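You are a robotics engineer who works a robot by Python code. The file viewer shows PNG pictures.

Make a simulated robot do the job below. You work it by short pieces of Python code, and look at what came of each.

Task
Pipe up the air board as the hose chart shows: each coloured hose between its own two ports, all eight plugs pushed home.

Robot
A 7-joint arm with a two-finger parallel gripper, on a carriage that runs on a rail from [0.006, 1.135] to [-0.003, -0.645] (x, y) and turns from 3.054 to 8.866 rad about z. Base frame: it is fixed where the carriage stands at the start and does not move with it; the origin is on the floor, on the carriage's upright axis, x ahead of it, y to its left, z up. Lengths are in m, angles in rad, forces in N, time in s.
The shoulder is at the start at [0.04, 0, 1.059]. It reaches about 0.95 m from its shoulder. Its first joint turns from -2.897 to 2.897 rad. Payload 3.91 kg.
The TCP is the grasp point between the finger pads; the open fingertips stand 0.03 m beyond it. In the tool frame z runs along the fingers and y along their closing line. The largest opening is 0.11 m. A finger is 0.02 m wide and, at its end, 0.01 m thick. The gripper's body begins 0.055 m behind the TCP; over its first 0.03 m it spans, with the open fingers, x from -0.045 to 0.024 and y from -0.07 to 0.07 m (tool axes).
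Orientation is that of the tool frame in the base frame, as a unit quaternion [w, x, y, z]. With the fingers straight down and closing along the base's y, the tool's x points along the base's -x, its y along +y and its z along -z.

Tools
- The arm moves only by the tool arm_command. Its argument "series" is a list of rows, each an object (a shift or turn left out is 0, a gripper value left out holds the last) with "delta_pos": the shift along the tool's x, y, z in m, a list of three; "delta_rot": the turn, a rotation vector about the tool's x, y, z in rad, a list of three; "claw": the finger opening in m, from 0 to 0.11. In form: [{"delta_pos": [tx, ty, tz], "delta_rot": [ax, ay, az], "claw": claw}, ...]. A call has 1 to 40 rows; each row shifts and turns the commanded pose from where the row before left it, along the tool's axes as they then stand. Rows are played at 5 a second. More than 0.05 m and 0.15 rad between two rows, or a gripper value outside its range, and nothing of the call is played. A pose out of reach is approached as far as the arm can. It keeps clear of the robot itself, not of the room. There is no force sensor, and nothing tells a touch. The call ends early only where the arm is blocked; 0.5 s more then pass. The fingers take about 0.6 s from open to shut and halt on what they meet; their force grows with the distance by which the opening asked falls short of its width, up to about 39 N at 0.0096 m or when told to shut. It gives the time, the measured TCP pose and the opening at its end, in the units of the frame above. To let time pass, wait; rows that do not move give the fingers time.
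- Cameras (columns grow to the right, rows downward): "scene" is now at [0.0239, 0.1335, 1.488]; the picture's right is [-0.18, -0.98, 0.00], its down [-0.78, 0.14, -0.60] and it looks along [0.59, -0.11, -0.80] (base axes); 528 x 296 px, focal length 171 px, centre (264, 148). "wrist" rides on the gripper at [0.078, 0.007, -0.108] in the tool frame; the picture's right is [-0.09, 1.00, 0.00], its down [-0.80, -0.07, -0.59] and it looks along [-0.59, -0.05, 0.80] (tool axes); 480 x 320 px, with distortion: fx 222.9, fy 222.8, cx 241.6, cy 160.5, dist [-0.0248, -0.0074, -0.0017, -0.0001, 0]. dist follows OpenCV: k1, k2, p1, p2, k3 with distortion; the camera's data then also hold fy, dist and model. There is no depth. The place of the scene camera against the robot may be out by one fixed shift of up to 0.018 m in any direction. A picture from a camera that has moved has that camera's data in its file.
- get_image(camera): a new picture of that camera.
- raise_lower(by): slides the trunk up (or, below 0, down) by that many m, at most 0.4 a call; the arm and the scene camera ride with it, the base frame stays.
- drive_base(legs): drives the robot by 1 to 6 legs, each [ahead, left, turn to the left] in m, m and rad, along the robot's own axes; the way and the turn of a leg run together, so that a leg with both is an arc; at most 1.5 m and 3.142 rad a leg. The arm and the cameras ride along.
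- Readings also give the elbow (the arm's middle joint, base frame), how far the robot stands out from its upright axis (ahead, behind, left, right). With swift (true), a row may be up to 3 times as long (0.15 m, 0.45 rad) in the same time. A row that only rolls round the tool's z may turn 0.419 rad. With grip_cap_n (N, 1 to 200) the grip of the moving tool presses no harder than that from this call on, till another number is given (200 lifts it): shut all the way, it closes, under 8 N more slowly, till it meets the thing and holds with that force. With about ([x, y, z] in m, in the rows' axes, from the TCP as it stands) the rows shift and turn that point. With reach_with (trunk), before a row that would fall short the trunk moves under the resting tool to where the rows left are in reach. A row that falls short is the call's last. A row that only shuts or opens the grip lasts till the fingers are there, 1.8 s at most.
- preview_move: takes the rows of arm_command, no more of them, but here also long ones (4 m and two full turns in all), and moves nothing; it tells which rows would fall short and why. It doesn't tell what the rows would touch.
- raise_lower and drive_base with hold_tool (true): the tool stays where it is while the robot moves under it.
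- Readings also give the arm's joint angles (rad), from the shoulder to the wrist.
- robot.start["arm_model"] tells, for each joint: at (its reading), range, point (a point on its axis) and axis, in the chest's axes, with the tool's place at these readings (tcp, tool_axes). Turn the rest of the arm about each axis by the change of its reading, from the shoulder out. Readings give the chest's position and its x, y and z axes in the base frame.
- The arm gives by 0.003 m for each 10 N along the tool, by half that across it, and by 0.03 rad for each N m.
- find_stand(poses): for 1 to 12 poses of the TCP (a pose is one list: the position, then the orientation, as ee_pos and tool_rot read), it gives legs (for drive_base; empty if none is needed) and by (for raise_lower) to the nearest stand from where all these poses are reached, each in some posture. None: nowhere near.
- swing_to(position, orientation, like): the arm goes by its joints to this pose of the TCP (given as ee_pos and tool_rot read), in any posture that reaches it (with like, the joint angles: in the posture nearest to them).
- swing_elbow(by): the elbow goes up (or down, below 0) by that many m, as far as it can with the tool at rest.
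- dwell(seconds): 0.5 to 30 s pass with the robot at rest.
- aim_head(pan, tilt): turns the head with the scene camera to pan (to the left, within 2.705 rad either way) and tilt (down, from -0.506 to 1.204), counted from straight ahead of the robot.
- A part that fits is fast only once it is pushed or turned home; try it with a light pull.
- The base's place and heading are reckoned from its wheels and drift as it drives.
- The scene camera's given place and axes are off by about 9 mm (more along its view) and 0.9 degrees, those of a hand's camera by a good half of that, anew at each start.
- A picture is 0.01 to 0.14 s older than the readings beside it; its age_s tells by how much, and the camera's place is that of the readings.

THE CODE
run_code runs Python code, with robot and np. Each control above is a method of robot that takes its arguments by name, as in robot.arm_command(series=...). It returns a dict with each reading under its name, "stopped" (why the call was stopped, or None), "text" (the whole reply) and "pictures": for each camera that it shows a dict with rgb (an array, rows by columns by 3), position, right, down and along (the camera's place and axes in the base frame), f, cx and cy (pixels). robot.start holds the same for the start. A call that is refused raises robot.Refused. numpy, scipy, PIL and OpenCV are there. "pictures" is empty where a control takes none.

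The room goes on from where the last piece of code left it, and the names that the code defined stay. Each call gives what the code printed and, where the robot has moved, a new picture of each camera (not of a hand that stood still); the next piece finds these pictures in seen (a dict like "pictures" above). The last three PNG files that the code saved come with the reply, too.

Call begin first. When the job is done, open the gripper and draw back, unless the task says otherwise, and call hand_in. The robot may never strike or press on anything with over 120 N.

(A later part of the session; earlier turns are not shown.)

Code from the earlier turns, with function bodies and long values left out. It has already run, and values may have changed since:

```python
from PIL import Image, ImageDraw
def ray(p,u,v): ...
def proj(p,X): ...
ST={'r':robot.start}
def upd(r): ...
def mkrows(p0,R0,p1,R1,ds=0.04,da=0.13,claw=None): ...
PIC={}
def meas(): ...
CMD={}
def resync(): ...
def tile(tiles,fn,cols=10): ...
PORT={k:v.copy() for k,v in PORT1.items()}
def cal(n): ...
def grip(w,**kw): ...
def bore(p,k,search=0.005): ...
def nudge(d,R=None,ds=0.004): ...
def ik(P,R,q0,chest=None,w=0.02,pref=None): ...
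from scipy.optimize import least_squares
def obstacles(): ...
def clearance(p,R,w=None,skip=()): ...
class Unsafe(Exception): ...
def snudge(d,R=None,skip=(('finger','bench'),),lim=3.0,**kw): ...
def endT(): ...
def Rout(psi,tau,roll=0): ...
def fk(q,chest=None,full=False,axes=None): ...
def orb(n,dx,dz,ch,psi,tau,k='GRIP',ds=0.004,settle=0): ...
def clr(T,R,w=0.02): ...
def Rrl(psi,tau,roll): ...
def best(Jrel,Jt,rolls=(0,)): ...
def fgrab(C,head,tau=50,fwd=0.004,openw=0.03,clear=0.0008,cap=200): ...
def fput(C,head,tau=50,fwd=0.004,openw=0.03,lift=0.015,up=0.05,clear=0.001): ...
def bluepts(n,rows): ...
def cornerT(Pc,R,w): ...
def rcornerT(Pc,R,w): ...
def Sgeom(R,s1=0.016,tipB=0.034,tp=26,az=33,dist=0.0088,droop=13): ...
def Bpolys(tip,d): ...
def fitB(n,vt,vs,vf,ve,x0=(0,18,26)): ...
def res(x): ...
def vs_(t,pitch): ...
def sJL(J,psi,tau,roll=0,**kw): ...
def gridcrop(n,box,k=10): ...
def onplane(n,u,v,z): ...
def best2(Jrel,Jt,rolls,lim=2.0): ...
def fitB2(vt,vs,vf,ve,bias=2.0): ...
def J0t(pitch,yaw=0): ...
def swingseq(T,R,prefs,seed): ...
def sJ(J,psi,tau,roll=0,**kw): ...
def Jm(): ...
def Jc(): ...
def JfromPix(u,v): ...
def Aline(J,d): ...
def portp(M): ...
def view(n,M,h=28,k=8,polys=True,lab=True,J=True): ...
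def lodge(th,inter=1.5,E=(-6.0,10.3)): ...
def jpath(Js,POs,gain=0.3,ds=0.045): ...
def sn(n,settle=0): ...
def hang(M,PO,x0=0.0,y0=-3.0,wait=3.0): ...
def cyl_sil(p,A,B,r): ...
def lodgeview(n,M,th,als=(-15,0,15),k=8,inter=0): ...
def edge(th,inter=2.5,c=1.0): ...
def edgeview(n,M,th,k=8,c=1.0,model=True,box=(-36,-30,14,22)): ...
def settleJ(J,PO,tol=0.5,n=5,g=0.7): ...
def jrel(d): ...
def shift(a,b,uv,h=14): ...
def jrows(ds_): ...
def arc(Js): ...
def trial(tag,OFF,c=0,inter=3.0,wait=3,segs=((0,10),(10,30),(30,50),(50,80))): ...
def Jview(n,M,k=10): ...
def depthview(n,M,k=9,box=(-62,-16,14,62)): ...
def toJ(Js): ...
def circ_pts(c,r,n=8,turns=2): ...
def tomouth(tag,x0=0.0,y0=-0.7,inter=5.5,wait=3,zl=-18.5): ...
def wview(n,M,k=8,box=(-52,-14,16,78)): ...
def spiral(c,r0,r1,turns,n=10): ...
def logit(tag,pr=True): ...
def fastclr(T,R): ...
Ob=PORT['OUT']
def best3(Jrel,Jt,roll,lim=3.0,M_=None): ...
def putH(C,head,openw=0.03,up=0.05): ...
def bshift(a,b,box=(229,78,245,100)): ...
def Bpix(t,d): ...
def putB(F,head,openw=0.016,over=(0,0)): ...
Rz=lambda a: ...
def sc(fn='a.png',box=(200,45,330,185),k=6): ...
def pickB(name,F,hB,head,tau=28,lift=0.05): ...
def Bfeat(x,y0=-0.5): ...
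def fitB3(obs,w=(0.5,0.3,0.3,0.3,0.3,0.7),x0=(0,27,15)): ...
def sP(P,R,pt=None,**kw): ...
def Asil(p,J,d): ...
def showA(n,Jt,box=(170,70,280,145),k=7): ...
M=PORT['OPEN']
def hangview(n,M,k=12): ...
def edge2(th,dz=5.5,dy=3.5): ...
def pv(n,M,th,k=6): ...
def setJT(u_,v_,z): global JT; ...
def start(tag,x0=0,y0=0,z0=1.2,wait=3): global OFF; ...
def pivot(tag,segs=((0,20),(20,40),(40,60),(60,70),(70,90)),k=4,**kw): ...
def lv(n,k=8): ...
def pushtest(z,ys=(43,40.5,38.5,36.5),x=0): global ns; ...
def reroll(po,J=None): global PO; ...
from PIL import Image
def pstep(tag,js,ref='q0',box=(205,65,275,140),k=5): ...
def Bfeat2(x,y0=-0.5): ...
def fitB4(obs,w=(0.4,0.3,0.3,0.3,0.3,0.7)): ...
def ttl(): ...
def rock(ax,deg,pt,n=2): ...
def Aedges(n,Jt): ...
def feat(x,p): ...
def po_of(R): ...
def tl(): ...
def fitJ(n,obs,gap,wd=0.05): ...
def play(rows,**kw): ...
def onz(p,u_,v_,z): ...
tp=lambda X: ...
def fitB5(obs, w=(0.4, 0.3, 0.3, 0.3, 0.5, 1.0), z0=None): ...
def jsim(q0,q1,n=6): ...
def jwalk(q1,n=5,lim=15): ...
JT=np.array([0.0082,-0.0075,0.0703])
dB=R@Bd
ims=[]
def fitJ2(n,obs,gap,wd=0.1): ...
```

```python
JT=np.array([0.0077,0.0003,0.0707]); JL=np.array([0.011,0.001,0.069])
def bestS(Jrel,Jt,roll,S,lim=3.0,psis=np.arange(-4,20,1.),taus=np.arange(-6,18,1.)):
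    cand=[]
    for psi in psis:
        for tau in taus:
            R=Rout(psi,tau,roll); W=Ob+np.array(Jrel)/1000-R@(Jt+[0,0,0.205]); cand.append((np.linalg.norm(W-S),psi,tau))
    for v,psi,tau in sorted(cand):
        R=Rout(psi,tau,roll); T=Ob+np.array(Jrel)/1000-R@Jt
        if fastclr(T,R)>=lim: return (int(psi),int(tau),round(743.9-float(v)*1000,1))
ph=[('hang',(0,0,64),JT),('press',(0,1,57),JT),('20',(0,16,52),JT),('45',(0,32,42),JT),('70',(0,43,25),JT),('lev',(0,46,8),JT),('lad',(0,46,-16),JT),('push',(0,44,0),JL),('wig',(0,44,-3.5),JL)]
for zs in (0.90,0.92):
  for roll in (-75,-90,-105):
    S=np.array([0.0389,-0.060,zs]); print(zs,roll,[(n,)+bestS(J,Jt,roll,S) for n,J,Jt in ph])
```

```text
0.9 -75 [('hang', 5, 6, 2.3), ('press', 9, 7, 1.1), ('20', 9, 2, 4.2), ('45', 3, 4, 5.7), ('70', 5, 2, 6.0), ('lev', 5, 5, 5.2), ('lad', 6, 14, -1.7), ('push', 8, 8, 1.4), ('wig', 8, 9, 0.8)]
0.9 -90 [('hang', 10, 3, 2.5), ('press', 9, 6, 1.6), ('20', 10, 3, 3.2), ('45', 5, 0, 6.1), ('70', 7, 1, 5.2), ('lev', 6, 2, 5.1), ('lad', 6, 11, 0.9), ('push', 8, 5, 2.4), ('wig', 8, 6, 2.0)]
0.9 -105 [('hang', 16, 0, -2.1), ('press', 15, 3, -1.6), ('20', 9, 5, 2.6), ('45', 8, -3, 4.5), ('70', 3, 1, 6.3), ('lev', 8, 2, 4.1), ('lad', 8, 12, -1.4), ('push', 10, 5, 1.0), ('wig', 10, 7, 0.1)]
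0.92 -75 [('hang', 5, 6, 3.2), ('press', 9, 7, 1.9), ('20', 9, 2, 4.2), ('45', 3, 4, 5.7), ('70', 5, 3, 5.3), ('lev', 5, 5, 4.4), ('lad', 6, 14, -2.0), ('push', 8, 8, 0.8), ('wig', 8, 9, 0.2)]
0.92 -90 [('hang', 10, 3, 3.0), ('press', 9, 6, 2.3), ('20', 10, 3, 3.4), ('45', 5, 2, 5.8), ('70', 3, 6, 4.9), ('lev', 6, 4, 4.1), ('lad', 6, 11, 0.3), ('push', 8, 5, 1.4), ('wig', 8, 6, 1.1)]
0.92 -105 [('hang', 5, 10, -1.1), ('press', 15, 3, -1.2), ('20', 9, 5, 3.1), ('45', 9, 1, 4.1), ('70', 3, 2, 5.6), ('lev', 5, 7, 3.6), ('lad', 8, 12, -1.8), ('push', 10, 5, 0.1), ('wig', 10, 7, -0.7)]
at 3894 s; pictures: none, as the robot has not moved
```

```python
reroll((25,15,-90),J=(40,70,70)); print(np.round(ST['r']['joint angles'],2),ST['r']['chest position'])
upd(robot.raise_lower(by=0.912-ST['r']['chest position'][2],hold_tool=True)); resync(); print(np.round(ST['r']['joint angles'],2),ST['r']['chest position'],((Jm()-M)*1000).round(1))
M=PORT['OUT']
def marg(J,po,Jt=None):
    Jt=JT if Jt is None else Jt
    R=Rout(*po); T=M+np.array(J)/1000-R@Jt; S=np.array(ST['r']['chest position'])+[0.04,0,0]; return round(743.9-1000*float(np.linalg.norm(T-R@[0,0,0.205]-S)),1),round(float(fastclr(T,R)),1)
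for J,po in (((0,8,68),(9,6,-90)),((0,0,63),(9,6,-90)),((0,1,57),(9,6,-90)),((0,16,52),(8.5,5,-90)),((0,24,47),(8,4,-90)),((0,38,31),(6.5,3.5,-90)),((0,46.8,8),(6.5,4,-90)),((0,47,-4),(6.5,7,-90)),((0,47,-14),(6.5,10.5,-90)),((0,44,0),(8,5,-90))): print(J,po,marg(J,po))
reroll((16,10,-90),J=(-90,55,75)); print(np.round(ST['r']['joint angles'],2),ST['r']['chest position'])
reroll((11,7,-90),J=(-25,35,72)); upd(robot.dwell(seconds=2)); sn('o0'); print(np.round(ST['r']['joint angles'],2),ST['r']['chest position'],((Jm()-M)*1000).round(1))
gridcrop('o0',(140,40,300,160),7).save('a.png')
```

```text
[-0.22  0.78 -0.05  1.52  1.07 -0.69  0.85] [-0.0007, -0.0585, 0.9585]
[-0.24  0.72 -0.07  1.5   1.17 -0.64  0.74] [-0.0, -0.0584, 0.9159] [40.8 69.1 69.3]
(0, 8, 68) (9, 6, -90) (3.1, 11.0)
(0, 0, 63) (9, 6, -90) (3.0, 2.9)
(0, 1, 57) (9, 6, -90) (3.3, 3.2)
(0, 16, 52) (8.5, 5, -90) (4.6, 1.9)
(0, 24, 47) (8, 4, -90) (5.4, 3.4)
(0, 38, 31) (6.5, 3.5, -90) (6.2, 4.5)
(0, 46.8, 8) (6.5, 4, -90) (5.2, 6.7)
(0, 47, -4) (6.5, 7, -90) (4.0, 5.9)
(0, 47, -14) (6.5, 10.5, -90) (1.8, 4.0)
(0, 44, 0) (8, 5, -90) (3.9, 5.3)
[-0.12  0.93 -0.06  1.14  0.88 -0.45  0.86] [-0.0001, -0.0584, 0.9159]
[-0.04  1.16 -0.05  0.73  0.83 -0.27  0.83] [-0.0, -0.0584, 0.9159] [-24.5  33.   71.9]
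at 3905 s; pictures: scene, wrist, a.png
```

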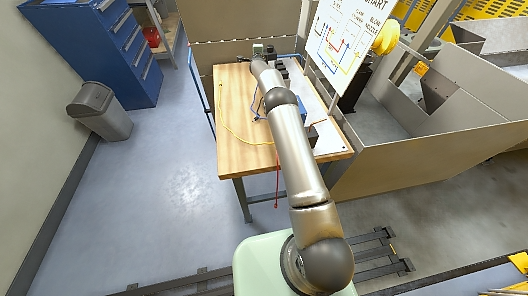

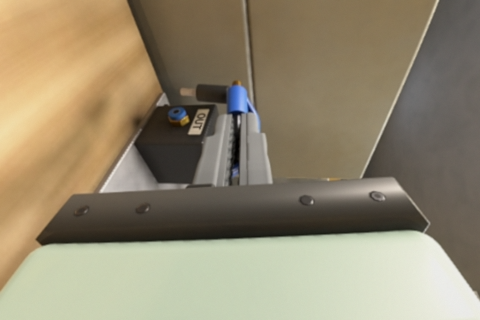

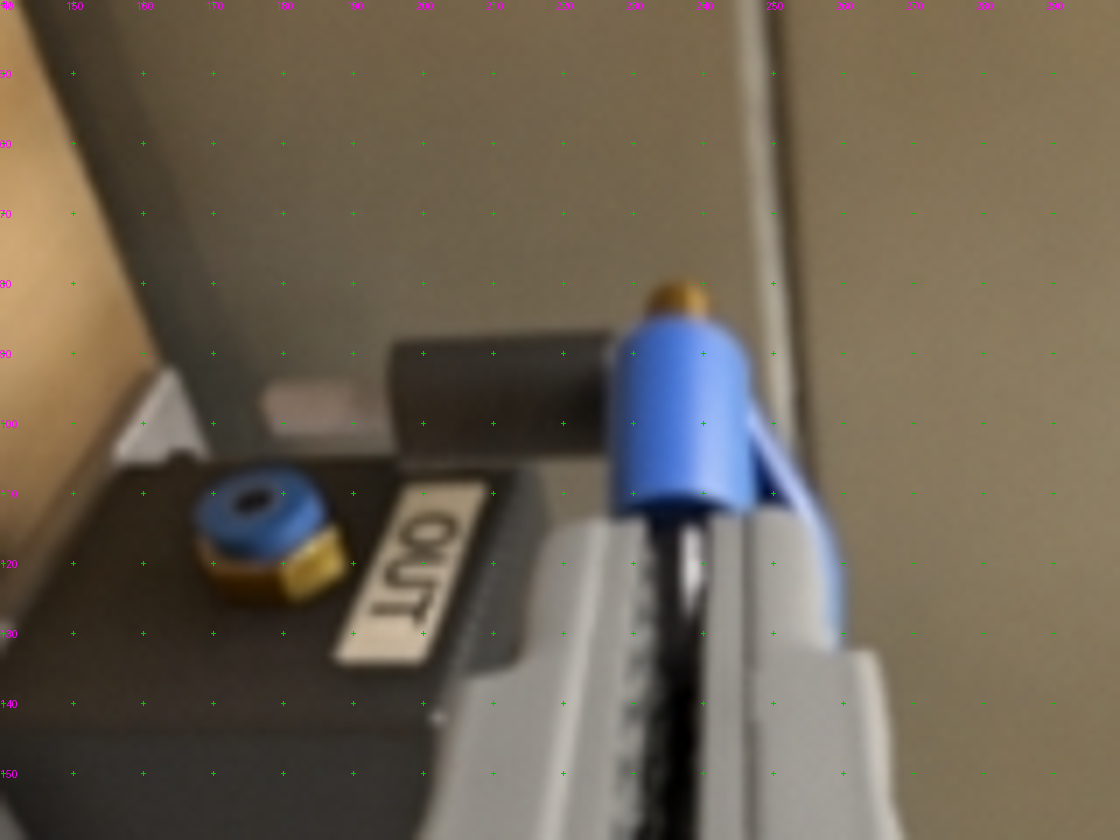

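```python
PO=(9,6,-90)
jpath([M+[-0.008,0.022,0.070],M+[-0.002,0.010,0.068]],[PO]*2,ds=0.006)
jpath([M+[0,0,0.065]],[PO],ds=0.003,gain=0.6); jpath([M+[0,0,0.0635]],[PO],gain=0.6); upd(robot.dwell(seconds=4)); sn('o1')
p=cal('o1'); print(np.round(ST['r']['joint angles'],2),ST['r']['chest position'],((Jm()-M)*1000).round(1),po_of(meas()[1]),((bore(p,'OUT')[0]-M)*1000).round(1),bore(p,'OUT')[1])
tile(hangview('o1',M,k=14),'a.png',2)
```

```text
[-0.02  1.35 -0.3   0.39  1.35 -0.09  0.54] [-0.0013, -0.0583, 0.9186] [-1.9  0.7 63.3] [ 10.    6.3 -89.6] [ 1.1  0.  -2.8] 0.8623352755075728
at 3917 s; pictures: scene, wrist, a.png
```

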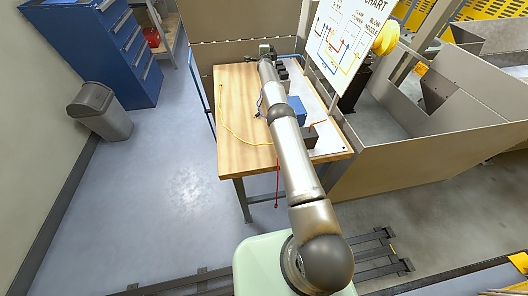

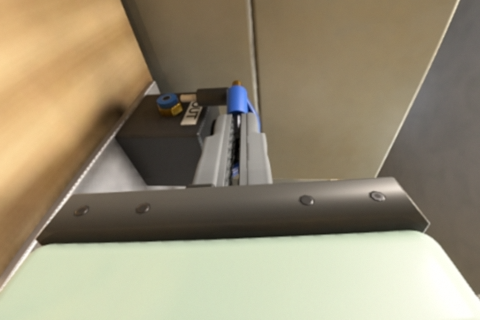

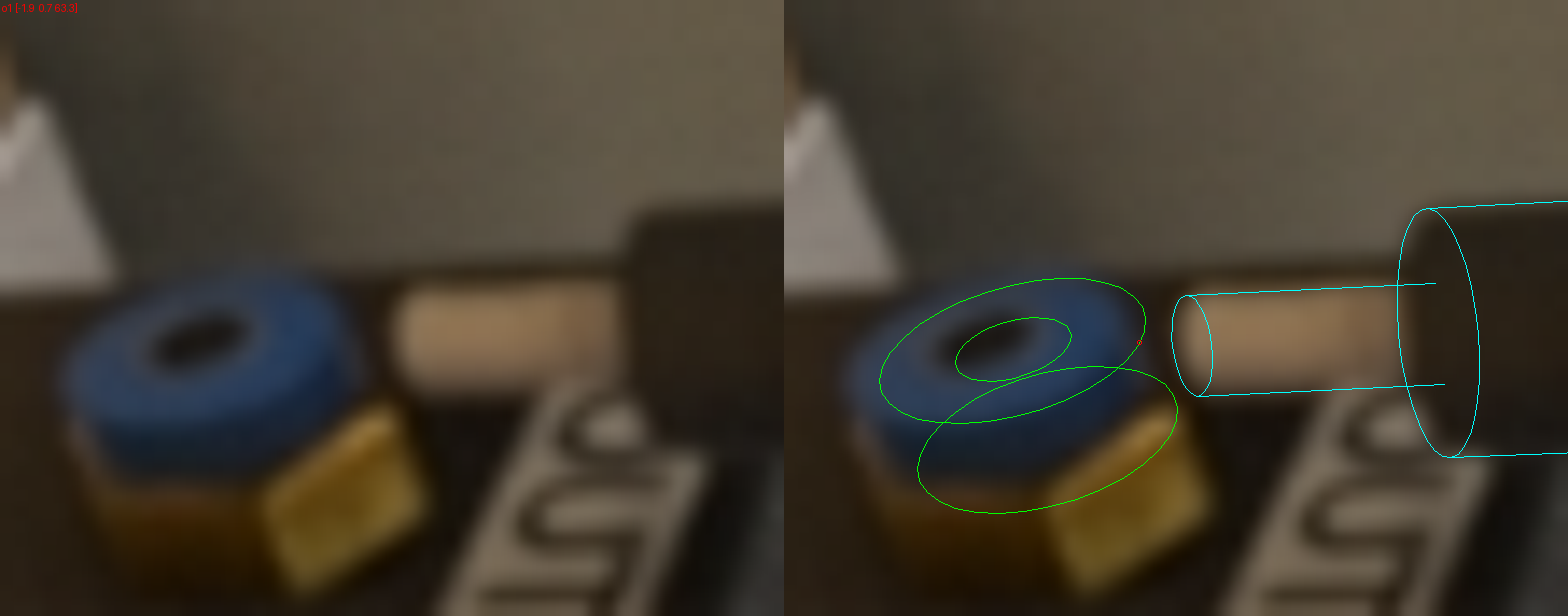

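```python
def sw():
    p,Rr,pts=fk(ST['r']['joint angles'],full=True); return round(float(np.linalg.norm(pts[5]-pts[1]))*1000,1)
for j4 in (0.5,0.39,0.33,0.28,0.22,0.15):
    q=np.array(ST['r']['joint angles']); q[3]=j4; pts=fk(q,full=True)[2]; print(j4,round(float(np.linalg.norm(pts[5]-pts[1]))*1000,1),end='; ')
print()
def st(): print('J',((Jm()-M)*1000).round(1),'cmd',((Jc()-M)*1000).round(1),'po',po_of(meas()[1]),'q',np.round(ST['r']['joint angles'],2),'sw',sw(),np.round(ST['r']['chest position'],4))
st()
for i in range(3):
    nudge([0.001,-0.0005,0]); st()
```

```text
0.5 735.8; 0.39 740.7; 0.33 742.4; 0.28 743.4; 0.22 743.9; 0.15 743.6; 
J [-1.9  0.7 63.3] cmd [-1.2  2.  64.4] po [ 10.    6.3 -89.6] q [-0.02  1.35 -0.3   0.39  1.35 -0.09  0.54] sw 740.6 [-0.0013 -0.0583  0.9186]
J [ 2.1  1.4 62. ] cmd [-0.2  1.5 64.4] po [ 10.    6.3 -89.6] q [ 0.04  1.43  0.1   0.22  1.67 -0.16 -0.18] sw 743.9 [-0.0005 -0.0576  0.9175]
J [ 1.7  0.7 62.3] cmd [ 0.8  1.  64.4] po [ 10.1   6.4 -89.6] q [ 0.04  1.43  0.1   0.22  1.67 -0.16 -0.18] sw 743.9 [-0.0004 -0.0575  0.9175]
J [ 1.6  0.7 61.5] cmd [ 1.8  0.5 64.4] po [ 10.1   6.4 -89.5] q [ 0.04  1.43  0.1   0.23  1.67 -0.16 -0.18] sw 743.9 [-0.0005 -0.0575  0.9175]
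at 3924 s; pictures: scene, wrist
```

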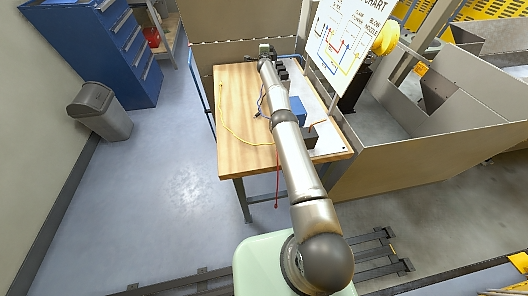

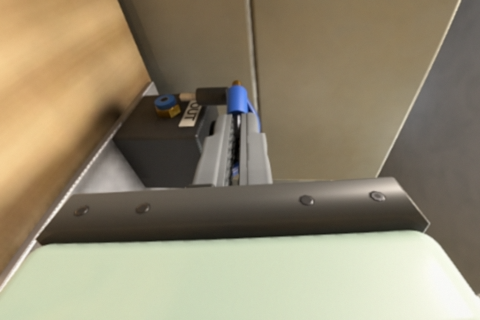

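```python
for i in range(5):
    nudge([-0.001,0.0002,0.0003]); st()
sn('o2'); p=cal('o2'); print(((bore(p,'OUT')[0]-M)*1000).round(1),bore(p,'OUT')[1])
tile(hangview('o2',M,k=12),'a.png',2)
```

```text
J [ 1.6  0.8 63.4] cmd [ 0.8  0.7 64.7] po [ 10.1   6.4 -89.4] q [ 0.04  1.42  0.1   0.23  1.67 -0.16 -0.18] sw 743.9 [-0.0005 -0.0575  0.9175]
J [ 1.5  0.6 63.4] cmd [-0.2  0.9 65. ] po [ 10.2   6.5 -89.4] q [ 0.04  1.42  0.1   0.23  1.67 -0.16 -0.18] sw 743.8 [-0.0005 -0.0575  0.9175]
J [ 0.1 -0.5 64. ] cmd [-1.2  1.1 65.3] po [ 10.1   6.5 -89.5] q [ 0.02  1.38 -0.05  0.32  1.53 -0.13  0.11] sw 742.7 [-0.0011 -0.0596  0.9166]
J [-0.5 -0.7 64.9] cmd [-2.2  1.3 65.6] po [ 10.1   6.5 -89.5] q [ 0.01  1.35 -0.11  0.37  1.37 -0.13  0.33] sw 741.2 [ 0.0001 -0.0585  0.9176]
J [-0.5  0.1 66.2] cmd [-3.2  1.5 65.9] po [ 10.1   6.4 -89.5] q [ 0.01  1.35 -0.11  0.38  1.36 -0.13  0.34] sw 741.2 [ 0.0001 -0.0585  0.9176]
[ 5.1  0.  -2.7] 0.8509865863214616
at 3932 s; pictures: scene, wrist, a.png
```

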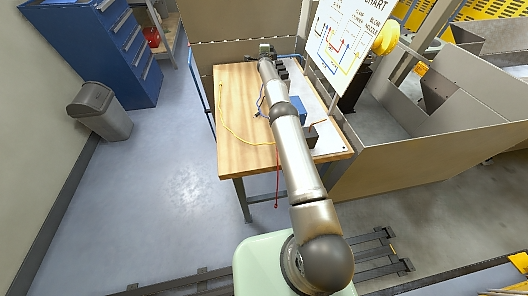

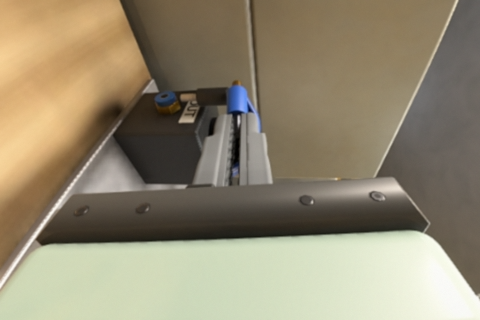

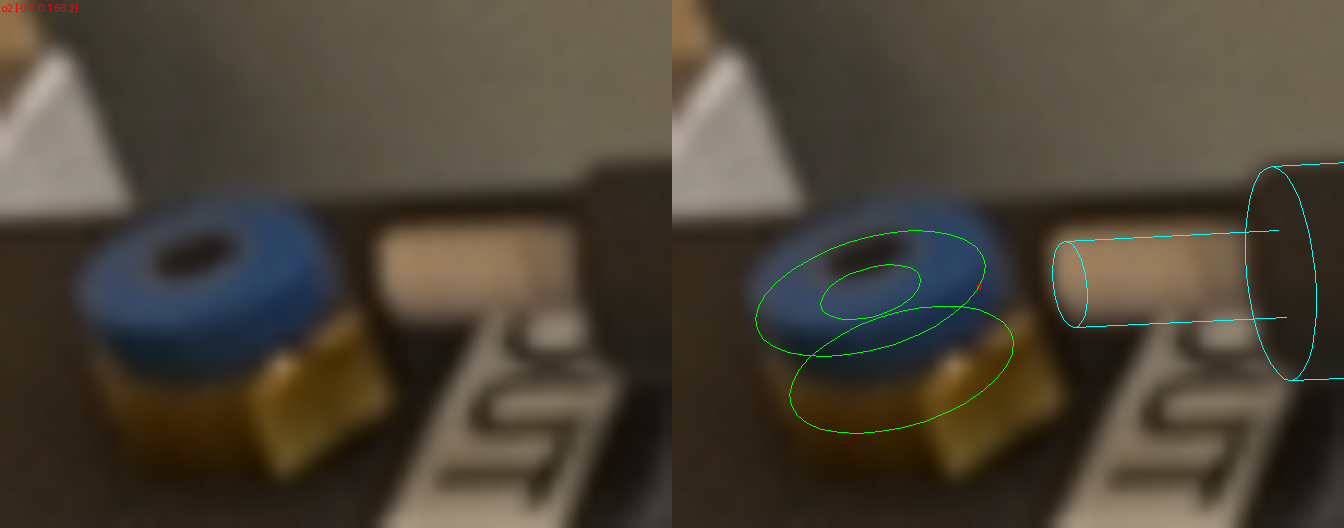

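```python
for n,k in [('q0','SUPPLY'),('r0','SUPPLY'),('r1','SUPPLY'),('r2','SUPPLY'),('w0','SUPPLY'),('w1','SUPPLY'),('s0','SUPPLY'),('s1','SUPPLY'),('s2','SUPPLY'),('x0','SUPPLY'),('x1','SUPPLY'),('c0','SUPPLY'),('c1','SUPPLY'),('c2','SUPPLY'),('c3','SUPPLY'),('c4','SUPPLY'),('o0','OUT'),('o1','OUT'),('o2','OUT')]:
    P=PIC[n]; p=cal(n); X,s_=bore(p,k); pf,Rf=fk(P['q'],P['chest'],axes=P['axes'])
    print(n,((X-PORT[k])*1000).round(1)[[0,2]],round(float(s_),2),'chest',(np.array(P['chest'])*1000).round(1),'yaw',(np.array(P['axes'])[0,1]*1000).round(1),'tcp-fk',((P['tcp']-pf)*1000).round(1))
```

```text
q0 [ 0.9 -0.5] 0.95 chest [ -0.2 -58.7 959.9] yaw -3.0 tcp-fk [-0.3 -0.2 -0.5]
r0 [ 3.2 -1.2] 0.96 chest [ -0.2 -58.6 959.9] yaw -3.0 tcp-fk [ 0.8 -0.6 -0.2]
r1 [2.7 0.1] 0.95 chest [ -0.2 -58.7 959.9] yaw -3.0 tcp-fk [-0.7 -0.9 -0.8]
r2 [ 1.5 -0.2] 0.96 chest [ -0.2 -58.7 959.9] yaw -3.1 tcp-fk [-1.   0.6 -2.2]
w0 [ 3.6 -1.6] 0.96 chest [ -0.1 -58.6 959.9] yaw -3.0 tcp-fk [-0.  -0.7  0.4]
w1 [ 2.  -0.9] 0.94 chest [ -0.1 -58.7 959.9] yaw -3.0 tcp-fk [-0.1 -0.5 -0.1]
s0 [ 2.2 -0.9] 0.96 chest [ -0.2 -58.7 959.9] yaw -3.0 tcp-fk [-1.   0.2 -0.1]
s1 [ 3.1 -0.8] 0.95 chest [ -0.2 -58.6 959.9] yaw -3.0 tcp-fk [-1.2 -0.6 -0.4]
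s2 [1.8 0. ] 0.94 chest [ -0.2 -58.7 959.9] yaw -3.0 tcp-fk [-0.5  0.1 -1.3]
x0 [ 1.8 -0.2] 0.95 chest [ -0.2 -58.7 959.9] yaw -3.0 tcp-fk [-0.3  0.7  1.3]
x1 [ 1.3 -1. ] 0.96 chest [ -0.2 -58.8 959.9] yaw -3.1 tcp-fk [-0.8 -0.6  1.1]
c0 [ 1.7 -2.4] 0.93 chest [ -0.3 -57.8 958.1] yaw -3.1 tcp-fk [ 0.5 -1.6 -1.5]
c1 [ 1.8 -2.3] 0.94 chest [ -0.2 -57.8 958.1] yaw -3.1 tcp-fk [-1.1 -1.2 -1.4]
c2 [ 1.5 -0.9] 0.94 chest [ -0.2 -57.8 958.1] yaw -3.1 tcp-fk [-1.2 -0.7 -0.3]
c3 [ 2.1 -2.2] 0.95 chest [ -0.3 -57.8 958.1] yaw -3.1 tcp-fk [-0.6 -2.6 -1.4]
c4 [ 1.4 -0.7] 0.95 chest [ -0.4 -57.8 958.1] yaw -3.1 tcp-fk [-0.9 -0.7 -1. ]
o0 [ 2.8 -4. ] 0.82 chest [ -0.  -58.4 915.9] yaw -3.1 tcp-fk [-0.3 -1.  -0.6]
o1 [ 1.1 -2.8] 0.86 chest [ -1.3 -58.3 918.6] yaw -3.0 tcp-fk [ 0.9  0.8 -0.2]
o2 [ 5.1 -2.7] 0.85 chest [  0.1 -58.5 917.6] yaw -3.0 tcp-fk [-0.5 -1.7 -1.6]
at 3932 s; pictures: none, as the robot has not moved
```

```python
nudge([-0.012,0.015,0.008],ds=0.006); resync(); st()
p0,R0=meas(); q=np.array(ST['r']['joint angles']); q0=q.copy(); q0[2]=0.55; q1,e=ik(p0,R0,q0,w=0.002,pref=0.55); print(q1.round(2),e)
def armclear(q):
    pts=fk(q,full=True)[2]; out=[]
    for nm,a,b in (('upper',pts[1],pts[3]),('fore',pts[4],pts[5]),('fore2',pts[3],pts[5]),('wr',pts[5],pts[6])):
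        P=a+np.linspace(0,1,25)[:,None]*(b-a)
        out.append((nm,)+min((round(float(np.linalg.norm(np.maximum(np.maximum(np.array(lo)-P,P-np.array(hi)),0),axis=1).min())*1000),on) for on,(lo,hi) in obstacles().items()))
    return out
for J,po in (((0,0,57),(9,6,-90)),((0,46.8,5),(6.5,4,-90)),((0,47,-17),(6.5,10.5,-90)),((0,40,-6),(8,5,-90))):
    Rr=Rout(*po); T=M+np.array(J)/1000-Rr@JT
    for pr in (0,0.55):
        qq=q1.copy(); qq[2]=pr; qq,e=ik(T,Rr,qq,w=0.002,pref=pr); print(J,qq.round(2),round(e*1000,1),armclear(qq))
```

```text
J [-13.8  10.7  73.1] cmd [-13.8  10.7  73.1] po [  9.    6.  -90.3] q [ 0.04  1.22  0.04  0.61  0.7  -0.21  0.85] sw 728.4 [-0.0011 -0.0587  0.914 ]
[ 0.18  1.26  0.55  0.61  0.68 -0.31  0.4 ] 2.2988760070222235e-09
(0, 0, 57) [ 0.04  1.37  0.    0.35  1.19 -0.12  0.39] 0.0 [('upper', 91, 'nozzle'), ('fore', 74, 'valve'), ('fore2', 74, 'valve'), ('wr', 61, 'valve')]
(0, 0, 57) [ 0.13  1.39  0.55  0.35  0.94 -0.21  0.11] 0.0 [('upper', 80, 'nozzle'), ('fore', 74, 'valve'), ('fore2', 74, 'cyl'), ('wr', 61, 'valve')]
(0, 46.8, 5) [-0.01  1.42  0.    0.41  0.56 -0.23  1.03] 0.0 [('upper', 79, 'pINLET'), ('fore', 66, 'pFRONT'), ('fore2', 52, 'pFRONT'), ('wr', 63, 'cGRIP')]
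(0, 46.8, 5) [ 0.09  1.45  0.55  0.41  0.41 -0.28  0.63] 0.0 [('upper', 69, 'pINLET'), ('fore', 56, 'pFRONT'), ('fore2', 45, 'pFRONT'), ('wr', 63, 'cGRIP')]
(0, 47, -17) [-0.01  1.47  0.    0.29  1.55 -0.12  0.04] 0.0 [('upper', 62, 'pINLET'), ('fore', 64, 'pFRONT'), ('fore2', 49, 'pFRONT'), ('wr', 62, 'cGRIP')]
(0, 47, -17) [ 0.06  1.49  0.55  0.29  1.12 -0.19 -0.07] 0.0 [('upper', 57, 'pINLET'), ('fore', 56, 'pFRONT'), ('fore2', 46, 'pFRONT'), ('wr', 62, 'cGRIP')]
(0, 40, -6) [-0.01  1.45  0.    0.37  0.73 -0.22  0.86] 0.0 [('upper', 70, 'pINLET'), ('fore', 60, 'pFRONT'), ('fore2', 46, 'pFRONT'), ('wr', 60, 'cGRIP')]
(0, 40, -6) [ 0.08  1.48  0.55  0.37  0.52 -0.28  0.52] 0.0 [('upper', 61, 'pINLET'), ('fore', 49, 'pFRONT'), ('fore2', 39, 'pFRONT'), ('wr', 60, 'cGRIP')]
at 3937 s; pictures: scene, wrist
```

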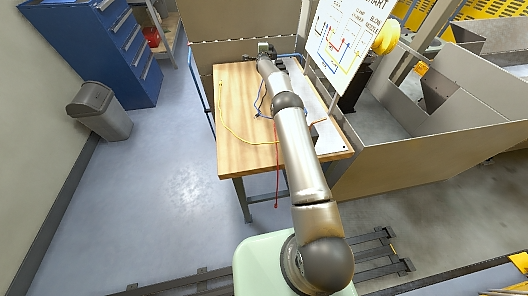

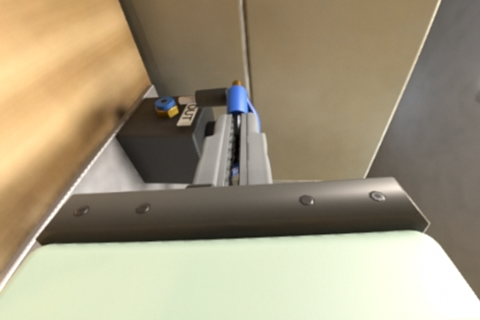

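```python
r=robot.get_image(camera='scene'); ps=dict(r['pictures']['scene']); pts=fk(ST['r']['joint angles'],full=True)[2]; print(pts.round(3))
def sproj(P):
    d=np.atleast_2d(P)-np.array(ps['position']); z=d@np.array(ps['along']); return np.c_[ps['cx']+ps['f']*(d@np.array(ps['right']))/z,ps['cy']+ps['f']*(d@np.array(ps['down']))/z],z
box=(225,35,365,255);k=5
im=Image.fromarray(ps['rgb']).crop(box).resize(((box[2]-box[0])*k,(box[3]-box[1])*k),Image.BICUBIC); d=ImageDraw.Draw(im)
uv,z=sproj(pts)
for (u_,v_),zz in zip(uv[1:],z[1:]):
    x,y=(u_-box[0]+.5)*k,(v_-box[1]+.5)*k; rr=0.05*ps['f']/zz*k; d.ellipse([x-rr,y-rr,x+rr,y+rr],outline=(255,0,0)); d.ellipse([x-2,y-2,x+2,y+2],outline=(255,0,0))
im.save('a.png')
```

```text
[[ 0.039 -0.059  0.754]
 [ 0.039 -0.059  0.914]
 [ 0.146 -0.063  0.953]
 [ 0.409 -0.072  1.009]
 [ 0.53  -0.075  1.016]
 [ 0.766 -0.079  0.952]
 [ 0.835 -0.089  0.945]]
at 3938 s; pictures: a.png
```

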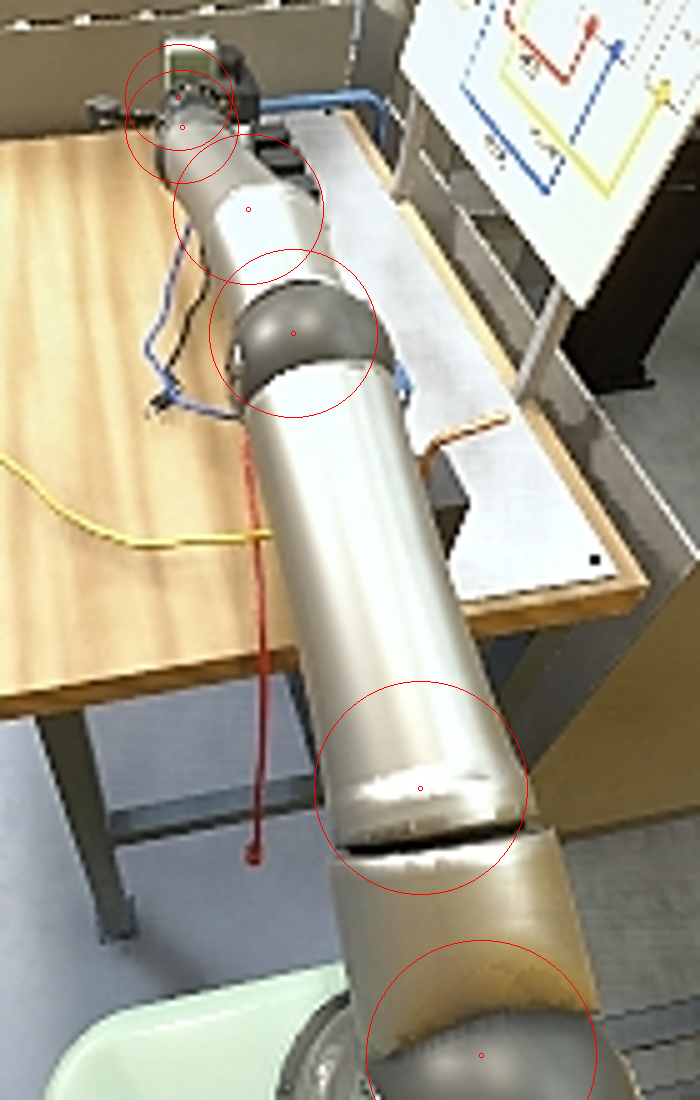

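```python
R0=Rout(*PO); p0=M+np.array([-14,12,73])/1000-R0@JT; q0=np.array(ST['r']['joint angles']); q0[2]=0.45; q1,e=ik(p0,R0,q0,w=0.002,pref=0.45)
jwalk(q1,2,lim=8); st()
jpath([M+[-0.008,0.008,0.068]],[PO],ds=0.004,gain=0.7); st()
jpath([M+[-0.004,0.004,0.064]],[PO],ds=0.003,gain=0.5); st()
toJ([(-2,2.5,62),(0,1.4,60.5)]); upd(robot.dwell(seconds=4)); st(); sn('o3'); p=cal('o3'); print(((bore(p,'OUT')[0]-M)*1000).round(1),bore(p,'OUT')[1])
tile(hangview('o3',M,k=12),'a.png',2)
```

```text
[ 0.09  1.23  0.25  0.61  0.7  -0.25  0.67] [ 0.09  1.23  0.24  0.63  0.65 -0.27  0.72]
[ 0.15  1.25  0.45  0.62  0.69 -0.29  0.48] [ 0.14  1.24  0.39  0.61  0.7  -0.28  0.52]
J [-13.3  10.8  79.8] cmd [-13.3  10.8  79.8] po [  9.    5.8 -90.2] q [ 0.14  1.24  0.39  0.61  0.7  -0.28  0.52] sw 728.3 [-0.0006 -0.0598  0.9178]
J [-6.9  8.6 65.8] cmd [-7.3  8.3 66.5] po [  8.8   6.  -89.8] q [ 0.12  1.29  0.38  0.53  0.75 -0.25  0.49] sw 734.0 [-0.0005 -0.0597  0.9178]
J [-5.1  4.1 64. ] cmd [-4.5  4.1 64.1] po [  9.1   6.1 -89.6] q [ 0.11  1.31  0.36  0.49  0.81 -0.23  0.45] sw 736.3 [-0.0006 -0.0596  0.9178]
J [-2.   2.8 60.4] cmd [ 0.   1.4 60.5] po [  9.5   6.4 -89.5] q [ 0.09  1.35  0.32  0.41  0.98 -0.2   0.32] sw 739.8 [-0.0008 -0.0595  0.9178]
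[ 2.6  0.  -3. ] 0.8548231319854911
at 3949 s; pictures: scene, wrist, a.png
```

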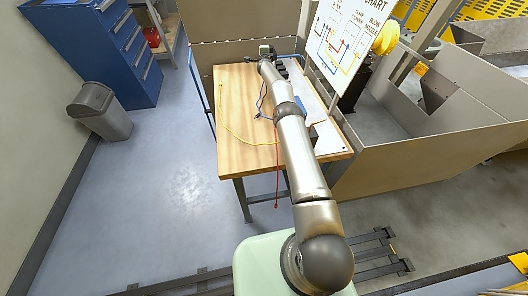

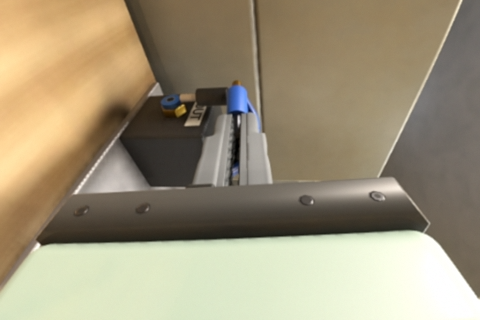

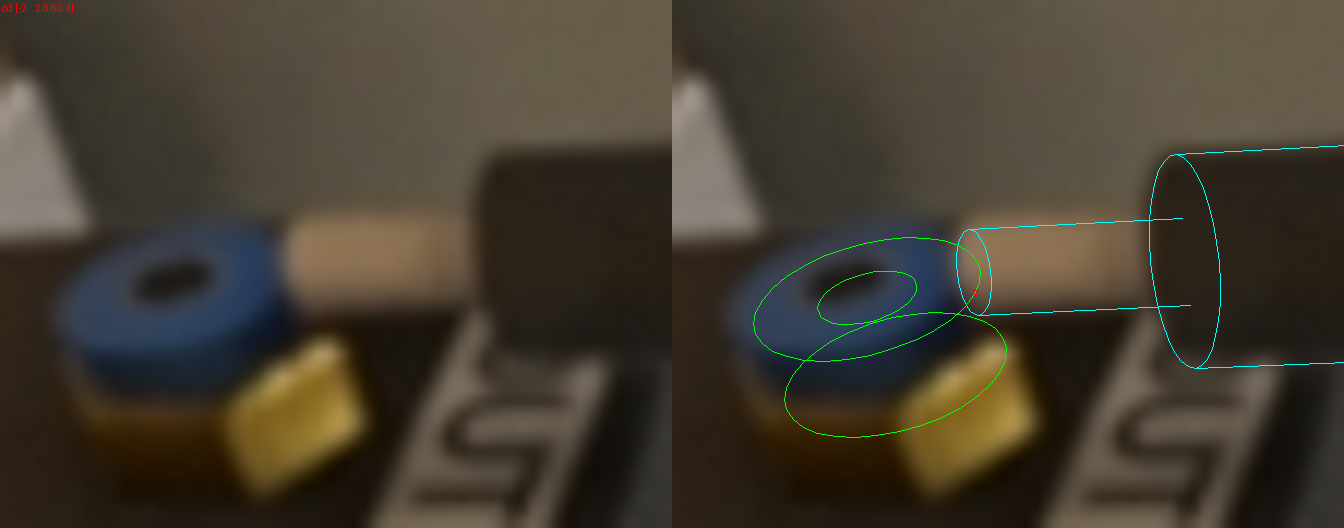

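```python
nudge([0.0008,-0.0014,0.0003]); upd(robot.dwell(seconds=3)); st(); sn('o4'); p=cal('o4'); print(((bore(p,'OUT')[0]-M)*1000).round(1),bore(p,'OUT')[1])
tile(hangview('o4',M,k=12),'a.png',2)
```

```text
J [-1.7  2.5 59.1] cmd [ 0.8  0.  60.8] po [  9.5   6.4 -89.5] q [ 0.09  1.36  0.31  0.39  1.03 -0.2   0.27] sw 740.6 [-0.0008 -0.0594  0.9178]
[ 2.1  0.  -4.5] 0.8703219799982711
at 3952 s; pictures: scene, wrist, a.png
```

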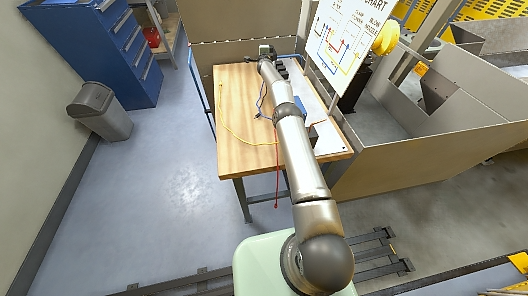

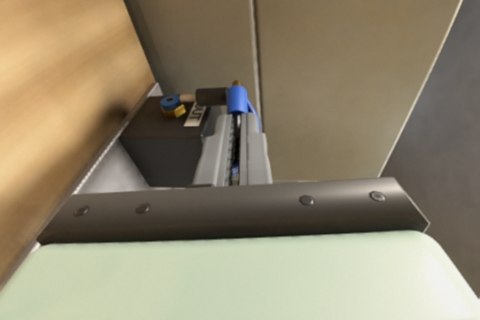

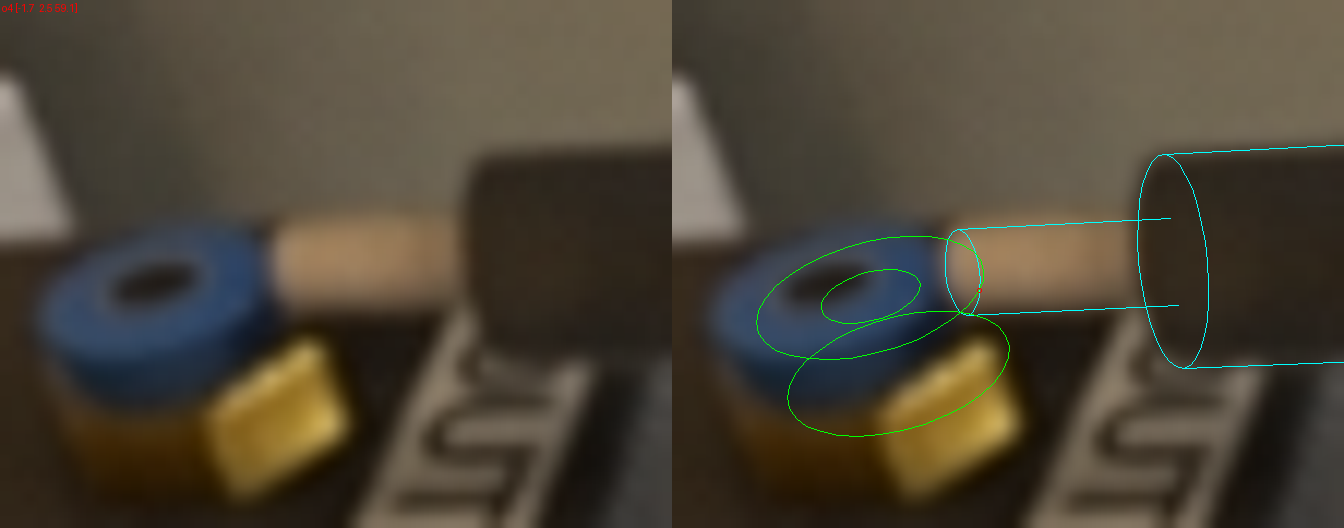

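```python
def vis(n):
    # the mouth, as seen, in the tool frame (depth from the readings), and from it the hose end's place against the mouth
    p=cal(n); X,s_=bore(p,'OUT',0.007); u_=proj(p,X)[0]; o,r_=ray(p,*u_); Mv=M+VOFF; Xm=o+r_*((Mv-o)@r_)/(r_@r_); return ((p['t']+p['Rt']@JT-Xm)*1000).round(1),round(float(s_),2)
VOFF=np.array([0,0.0014,-0.0032])
for n in ('o1','o2','o3','o4'): print(n,vis(n))
for i in range(2):
    nudge([0,-0.001,0]); upd(robot.dwell(seconds=1)); st(); sn('o%d'%(5+i)); print(vis('o%d'%(5+i)))
tile(hangview('o6',M+VOFF,k=12),'a.png',2)
```

```text
o1 (array([-2. ,  0.1, 65.5]), 0.86)
o2 (array([-2.3, -1.8, 66.9]), 0.85)
o3 (array([-2.6,  1.6, 62.3]), 0.85)
o4 (array([-1.6,  1.2, 62.3]), 0.87)
J [ 1.5  2.3 60.2] cmd [ 0.8 -1.  60.8] po [  9.4   6.3 -89.4] q [ 0.09  1.38  0.35  0.33  1.16 -0.19  0.1 ] sw 742.4 [ 0.0003 -0.0593  0.913 ]
(array([ 0.7,  0.8, 62. ]), 0.87)
J [ 1.3  0.8 59.3] cmd [ 0.8 -2.  60.8] po [  9.7   6.4 -89.3] q [ 0.09  1.39  0.35  0.32  1.19 -0.19  0.06] sw 742.6 [ 0.0002 -0.0591  0.913 ]
(array([ 0.9, -0.4, 61.7]), 0.86)
at 3956 s; pictures: scene, wrist, a.png
```

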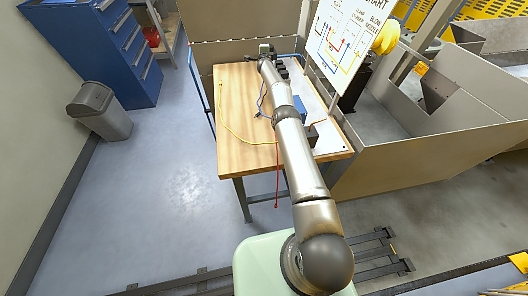

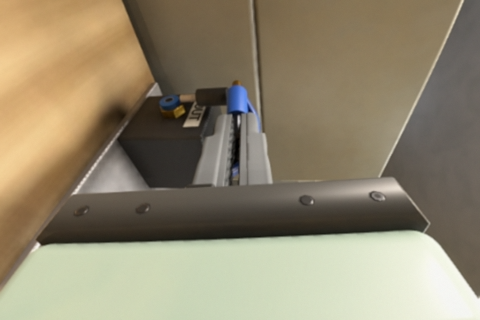

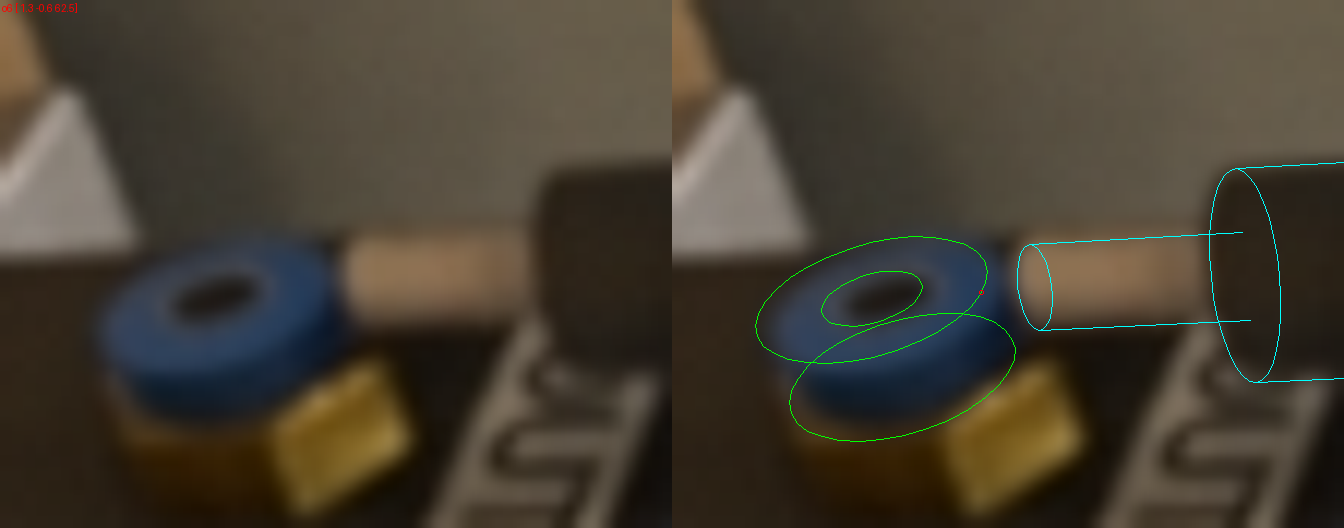

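```python
OFFc=np.array([-0.1,-1.6,-0.9])
def rj(seq):
    rows=[];p,R=CMD['p'],CMD['R']
    for J,po in seq:
        R1=Rout(*po); T=M+(np.array(J,float)+OFFc)/1000-R1@JT; c=clearance(T-OFFc/1000,R1)[0]
        if c[0]<0.8: raise Unsafe(str((J,po,c)))
        rows+=mkrows(p,R,T,R1,0.012,0.05); p,R=T,R1
    if not play(rows): raise Unsafe('stopped')
    CMD['p'],CMD['R']=p,R
def poth(th): return (float(np.interp(th,[0,30,60,90],[9,8.3,6.8,6.5])),float(np.interp(th,[0,30,60,90],[6,5,4,4])),-90)
def pvs(a,b,x=0.5,dz=5.5,dy=4.2): rj([(edge2(th,dz,dy)*1000+[x,0,0],poth(th)) for th in range(a,b+1,5)])
def pic(n,k=6,box=(160,75,260,150)):
    sn(n); im=gridcrop(n,box,k)
    try: v=vis(n)
    except Exception as e: v=None
    ImageDraw.Draw(im).text((40,14),'%s %s'%(n,v),fill=(255,0,0)); print(n,'real?',((Jm()-M-VOFF)*1000).round(1),'cmd',((Jc()-M)*1000-OFFc).round(1),'vis',v,'sw',sw(),np.round(ST['r']['joint angles'],2)); return im
for th in range(0,91,10): print(th,(edge2(th,5.5,4.2)*1000).round(1),marg(edge2(th,5.5,4.2)*1000+[0.5,0,0],poth(th)),end=' | ')
print()
rj([((0.8,0,58),poth(0)),((0.7,0,54),poth(0))]); ims=[pic('p00')]
pvs(5,20); ims.append(pic('p20'))
tile(ims,'a.png',2)
```

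```text
0 [ 0.  0. 54.] (2.9, 0.2) | 10 [ 0.   7.9 53.3] (3.6, -1.2) | 20 [ 0.  15.6 51.3] (4.1, 1.5) | 30 [ 0.  22.7 47.9] (4.6, 4.4) | 40 [ 0.  29.2 43.4] (5.1, 8.2) | 50 [ 0.  34.9 37.7] (5.4, 13.1) | 60 [ 0.  40.  31.3] (5.7, 5.9) | 70 [ 0.  43.7 24.1] (5.6, 4.2) | 80 [ 0.  46.  16.4] (5.4, 6.2) | 90 [ 0.  46.8  8.5] (5.1, 6.7) | 
Traceback (most recent call last):
  File "code499", line 19, in <module>
    rj([((0.8,0,58),poth(0)),((0.7,0,54),poth(0))]); ims=[pic('p00')]
    ~~^^^^^^^^^^^^^^^^^^^^^^^^^^^^^^^^^^^^^^^^^^^^^
  File "code499", line 6, in rj
    if c[0]<0.8: raise Unsafe(str((J,po,c)))
                 ^^^^^^^^^^^^^^^^^^^^^^^^^^^
Unsafe: ((0.7, 0, 54), (9.0, 6.0, -90), (0.2, 'body', 'cSUPPLY'))
at 3956 s; pictures: none, as the robot has not moved
```

```python
for th in (0,5,10,15,20,25,30,40,50,60,70):
    J=edge2(th,5.5,4.2)*1000+[0.5,0,0]
    print(th,[(po,marg(J,po+(-90,))) for po in ((8,7),(8,7.5),(8.5,7),(7,7),(7,6),(8,5))])
```

```text
0 [((8, 7), (2.6, 0.5)), ((8, 7.5), (2.2, 0.5)), ((8.5, 7), (2.5, 1.7)), ((7, 7), (2.9, -1.7)), ((7, 6), (3.6, -1.9)), ((8, 5), (3.9, -2.1))]
5 [((8, 7), (2.8, 2.3)), ((8, 7.5), (2.4, 3.5)), ((8.5, 7), (2.6, 2.3)), ((7, 7), (3.1, 2.2)), ((7, 6), (3.8, 0.0)), ((8, 5), (4.1, -2.2))]
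10 [((8, 7), (3.0, 1.8)), ((8, 7.5), (2.6, 3.0)), ((8.5, 7), (2.8, 1.8)), ((7, 7), (3.3, 1.8)), ((7, 6), (4.0, -0.5)), ((8, 5), (4.2, -2.8))]
15 [((8, 7), (3.1, 1.0)), ((8, 7.5), (2.8, 2.1)), ((8.5, 7), (2.9, 1.0)), ((7, 7), (3.5, 1.0)), ((7, 6), (4.1, -1.3)), ((8, 5), (4.4, -3.5))]
20 [((8, 7), (3.3, 0.5)), ((8, 7.5), (2.9, 1.0)), ((8.5, 7), (3.1, 1.7)), ((7, 7), (3.6, -0.2)), ((7, 6), (4.3, -2.0)), ((8, 5), (4.5, 0.3))]
25 [((8, 7), (3.4, 4.1)), ((8, 7.5), (3.0, 4.2)), ((8.5, 7), (3.2, 5.3)), ((7, 7), (3.8, 1.8)), ((7, 6), (4.4, 1.7)), ((8, 5), (4.6, 3.9))]
30 [((8, 7), (3.5, 7.7)), ((8, 7.5), (3.2, 7.7)), ((8.5, 7), (3.3, 8.5)), ((7, 7), (3.9, 5.3)), ((7, 6), (4.6, 5.1)), ((8, 5), (4.7, 4.0))]
40 [((8, 7), (3.7, 9.3)), ((8, 7.5), (3.4, 9.8)), ((8.5, 7), (3.4, 10.4)), ((7, 7), (4.1, 7.2)), ((7, 6), (4.8, 6.4)), ((8, 5), (4.8, 8.6))]
50 [((8, 7), (3.8, 19.0)), ((8, 7.5), (3.5, 19.6)), ((8.5, 7), (3.5, 19.0)), ((7, 7), (4.3, 17.3)), ((7, 6), (4.9, 16.8)), ((8, 5), (4.8, 14.5))]
60 [((8, 7), (3.8, 13.0)), ((8, 7.5), (3.5, 14.1)), ((8.5, 7), (3.5, 13.4)), ((7, 7), (4.4, 12.6)), ((7, 6), (4.9, 10.3)), ((8, 5), (4.8, 8.8))]
70 [((8, 7), (3.8, 9.0)), ((8, 7.5), (3.5, 9.7)), ((8.5, 7), (3.5, 10.0)), ((7, 7), (4.3, 7.3)), ((7, 6), (4.8, 5.8)), ((8, 5), (4.6, 7.3))]
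at 3956 s; pictures: none, as the robot has not moved
```

```python
def rj(seq):
    rows=[];p,R=CMD['p'],CMD['R']
    for J,po in seq:
        Rr=Rout(po[0]+0.6,po[1]+0.4,po[2]); c=clearance(M+np.array(J,float)/1000-Rr@JT,Rr)[0]
        if c[0]<1.2: raise Unsafe(str((J,po,c)))
        R1=Rout(*po); T=M+(np.array(J,float)+OFFc)/1000-R1@JT
        rows+=mkrows(p,R,T,R1,0.012,0.05); p,R=T,R1
    if not play(rows): raise Unsafe('stopped')
    CMD['p'],CMD['R']=p,R
def poth(th): return (float(np.interp(th,[0,20,30,60,90],[8.5,8.5,8,6.6,6.3])),float(np.interp(th,[0,20,30,60,90],[6.9,6.9,6,4,3.8])),-90)
rj([((0.8,0,61.5),poth(0))]); upd(robot.dwell(seconds=2)); ims=[pic('p_h')]
rj([((0.8,0,58),poth(0)),((0.7,0,54),poth(0))]); ims.append(pic('p00'))
pvs(5,10); ims.append(pic('p10')); pvs(15,20); ims.append(pic('p20'))
tile(ims,'a.png',2)
```

```text
p_h real? [ 1.1 -0.9 63.4] cmd [ 0.8 -0.  61.5] vis (array([ 0.8,  0.5, 61.4]), 0.87) sw 743.2 [ 0.09  1.41  0.43  0.29  1.3  -0.19 -0.12]
p00 real? [-0.1  0.3 58.9] cmd [ 0.7 -0.  54. ] vis (array([-0.8,  0.5, 57.4]), 0.88) sw 742.1 [ 0.1   1.39  0.4   0.34  1.2  -0.2   0.01]
p10 real? [ 0.8  4.9 54.5] cmd [ 0.5  7.9 53.3] vis (array([ 0.6,  5.2, 53.6]), 0.86) sw 741.7 [ 0.1   1.39  0.39  0.36  1.06 -0.18  0.15]
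p20 real? [ 0.6 12.2 53.6] cmd [ 0.5 15.6 51.3] vis (array([ 0.3, 12.9, 52.2]), 0.86) sw 741.6 [ 0.09  1.39  0.39  0.36  1.04 -0.19  0.18]
at 3963 s; pictures: scene, wrist, a.png
```

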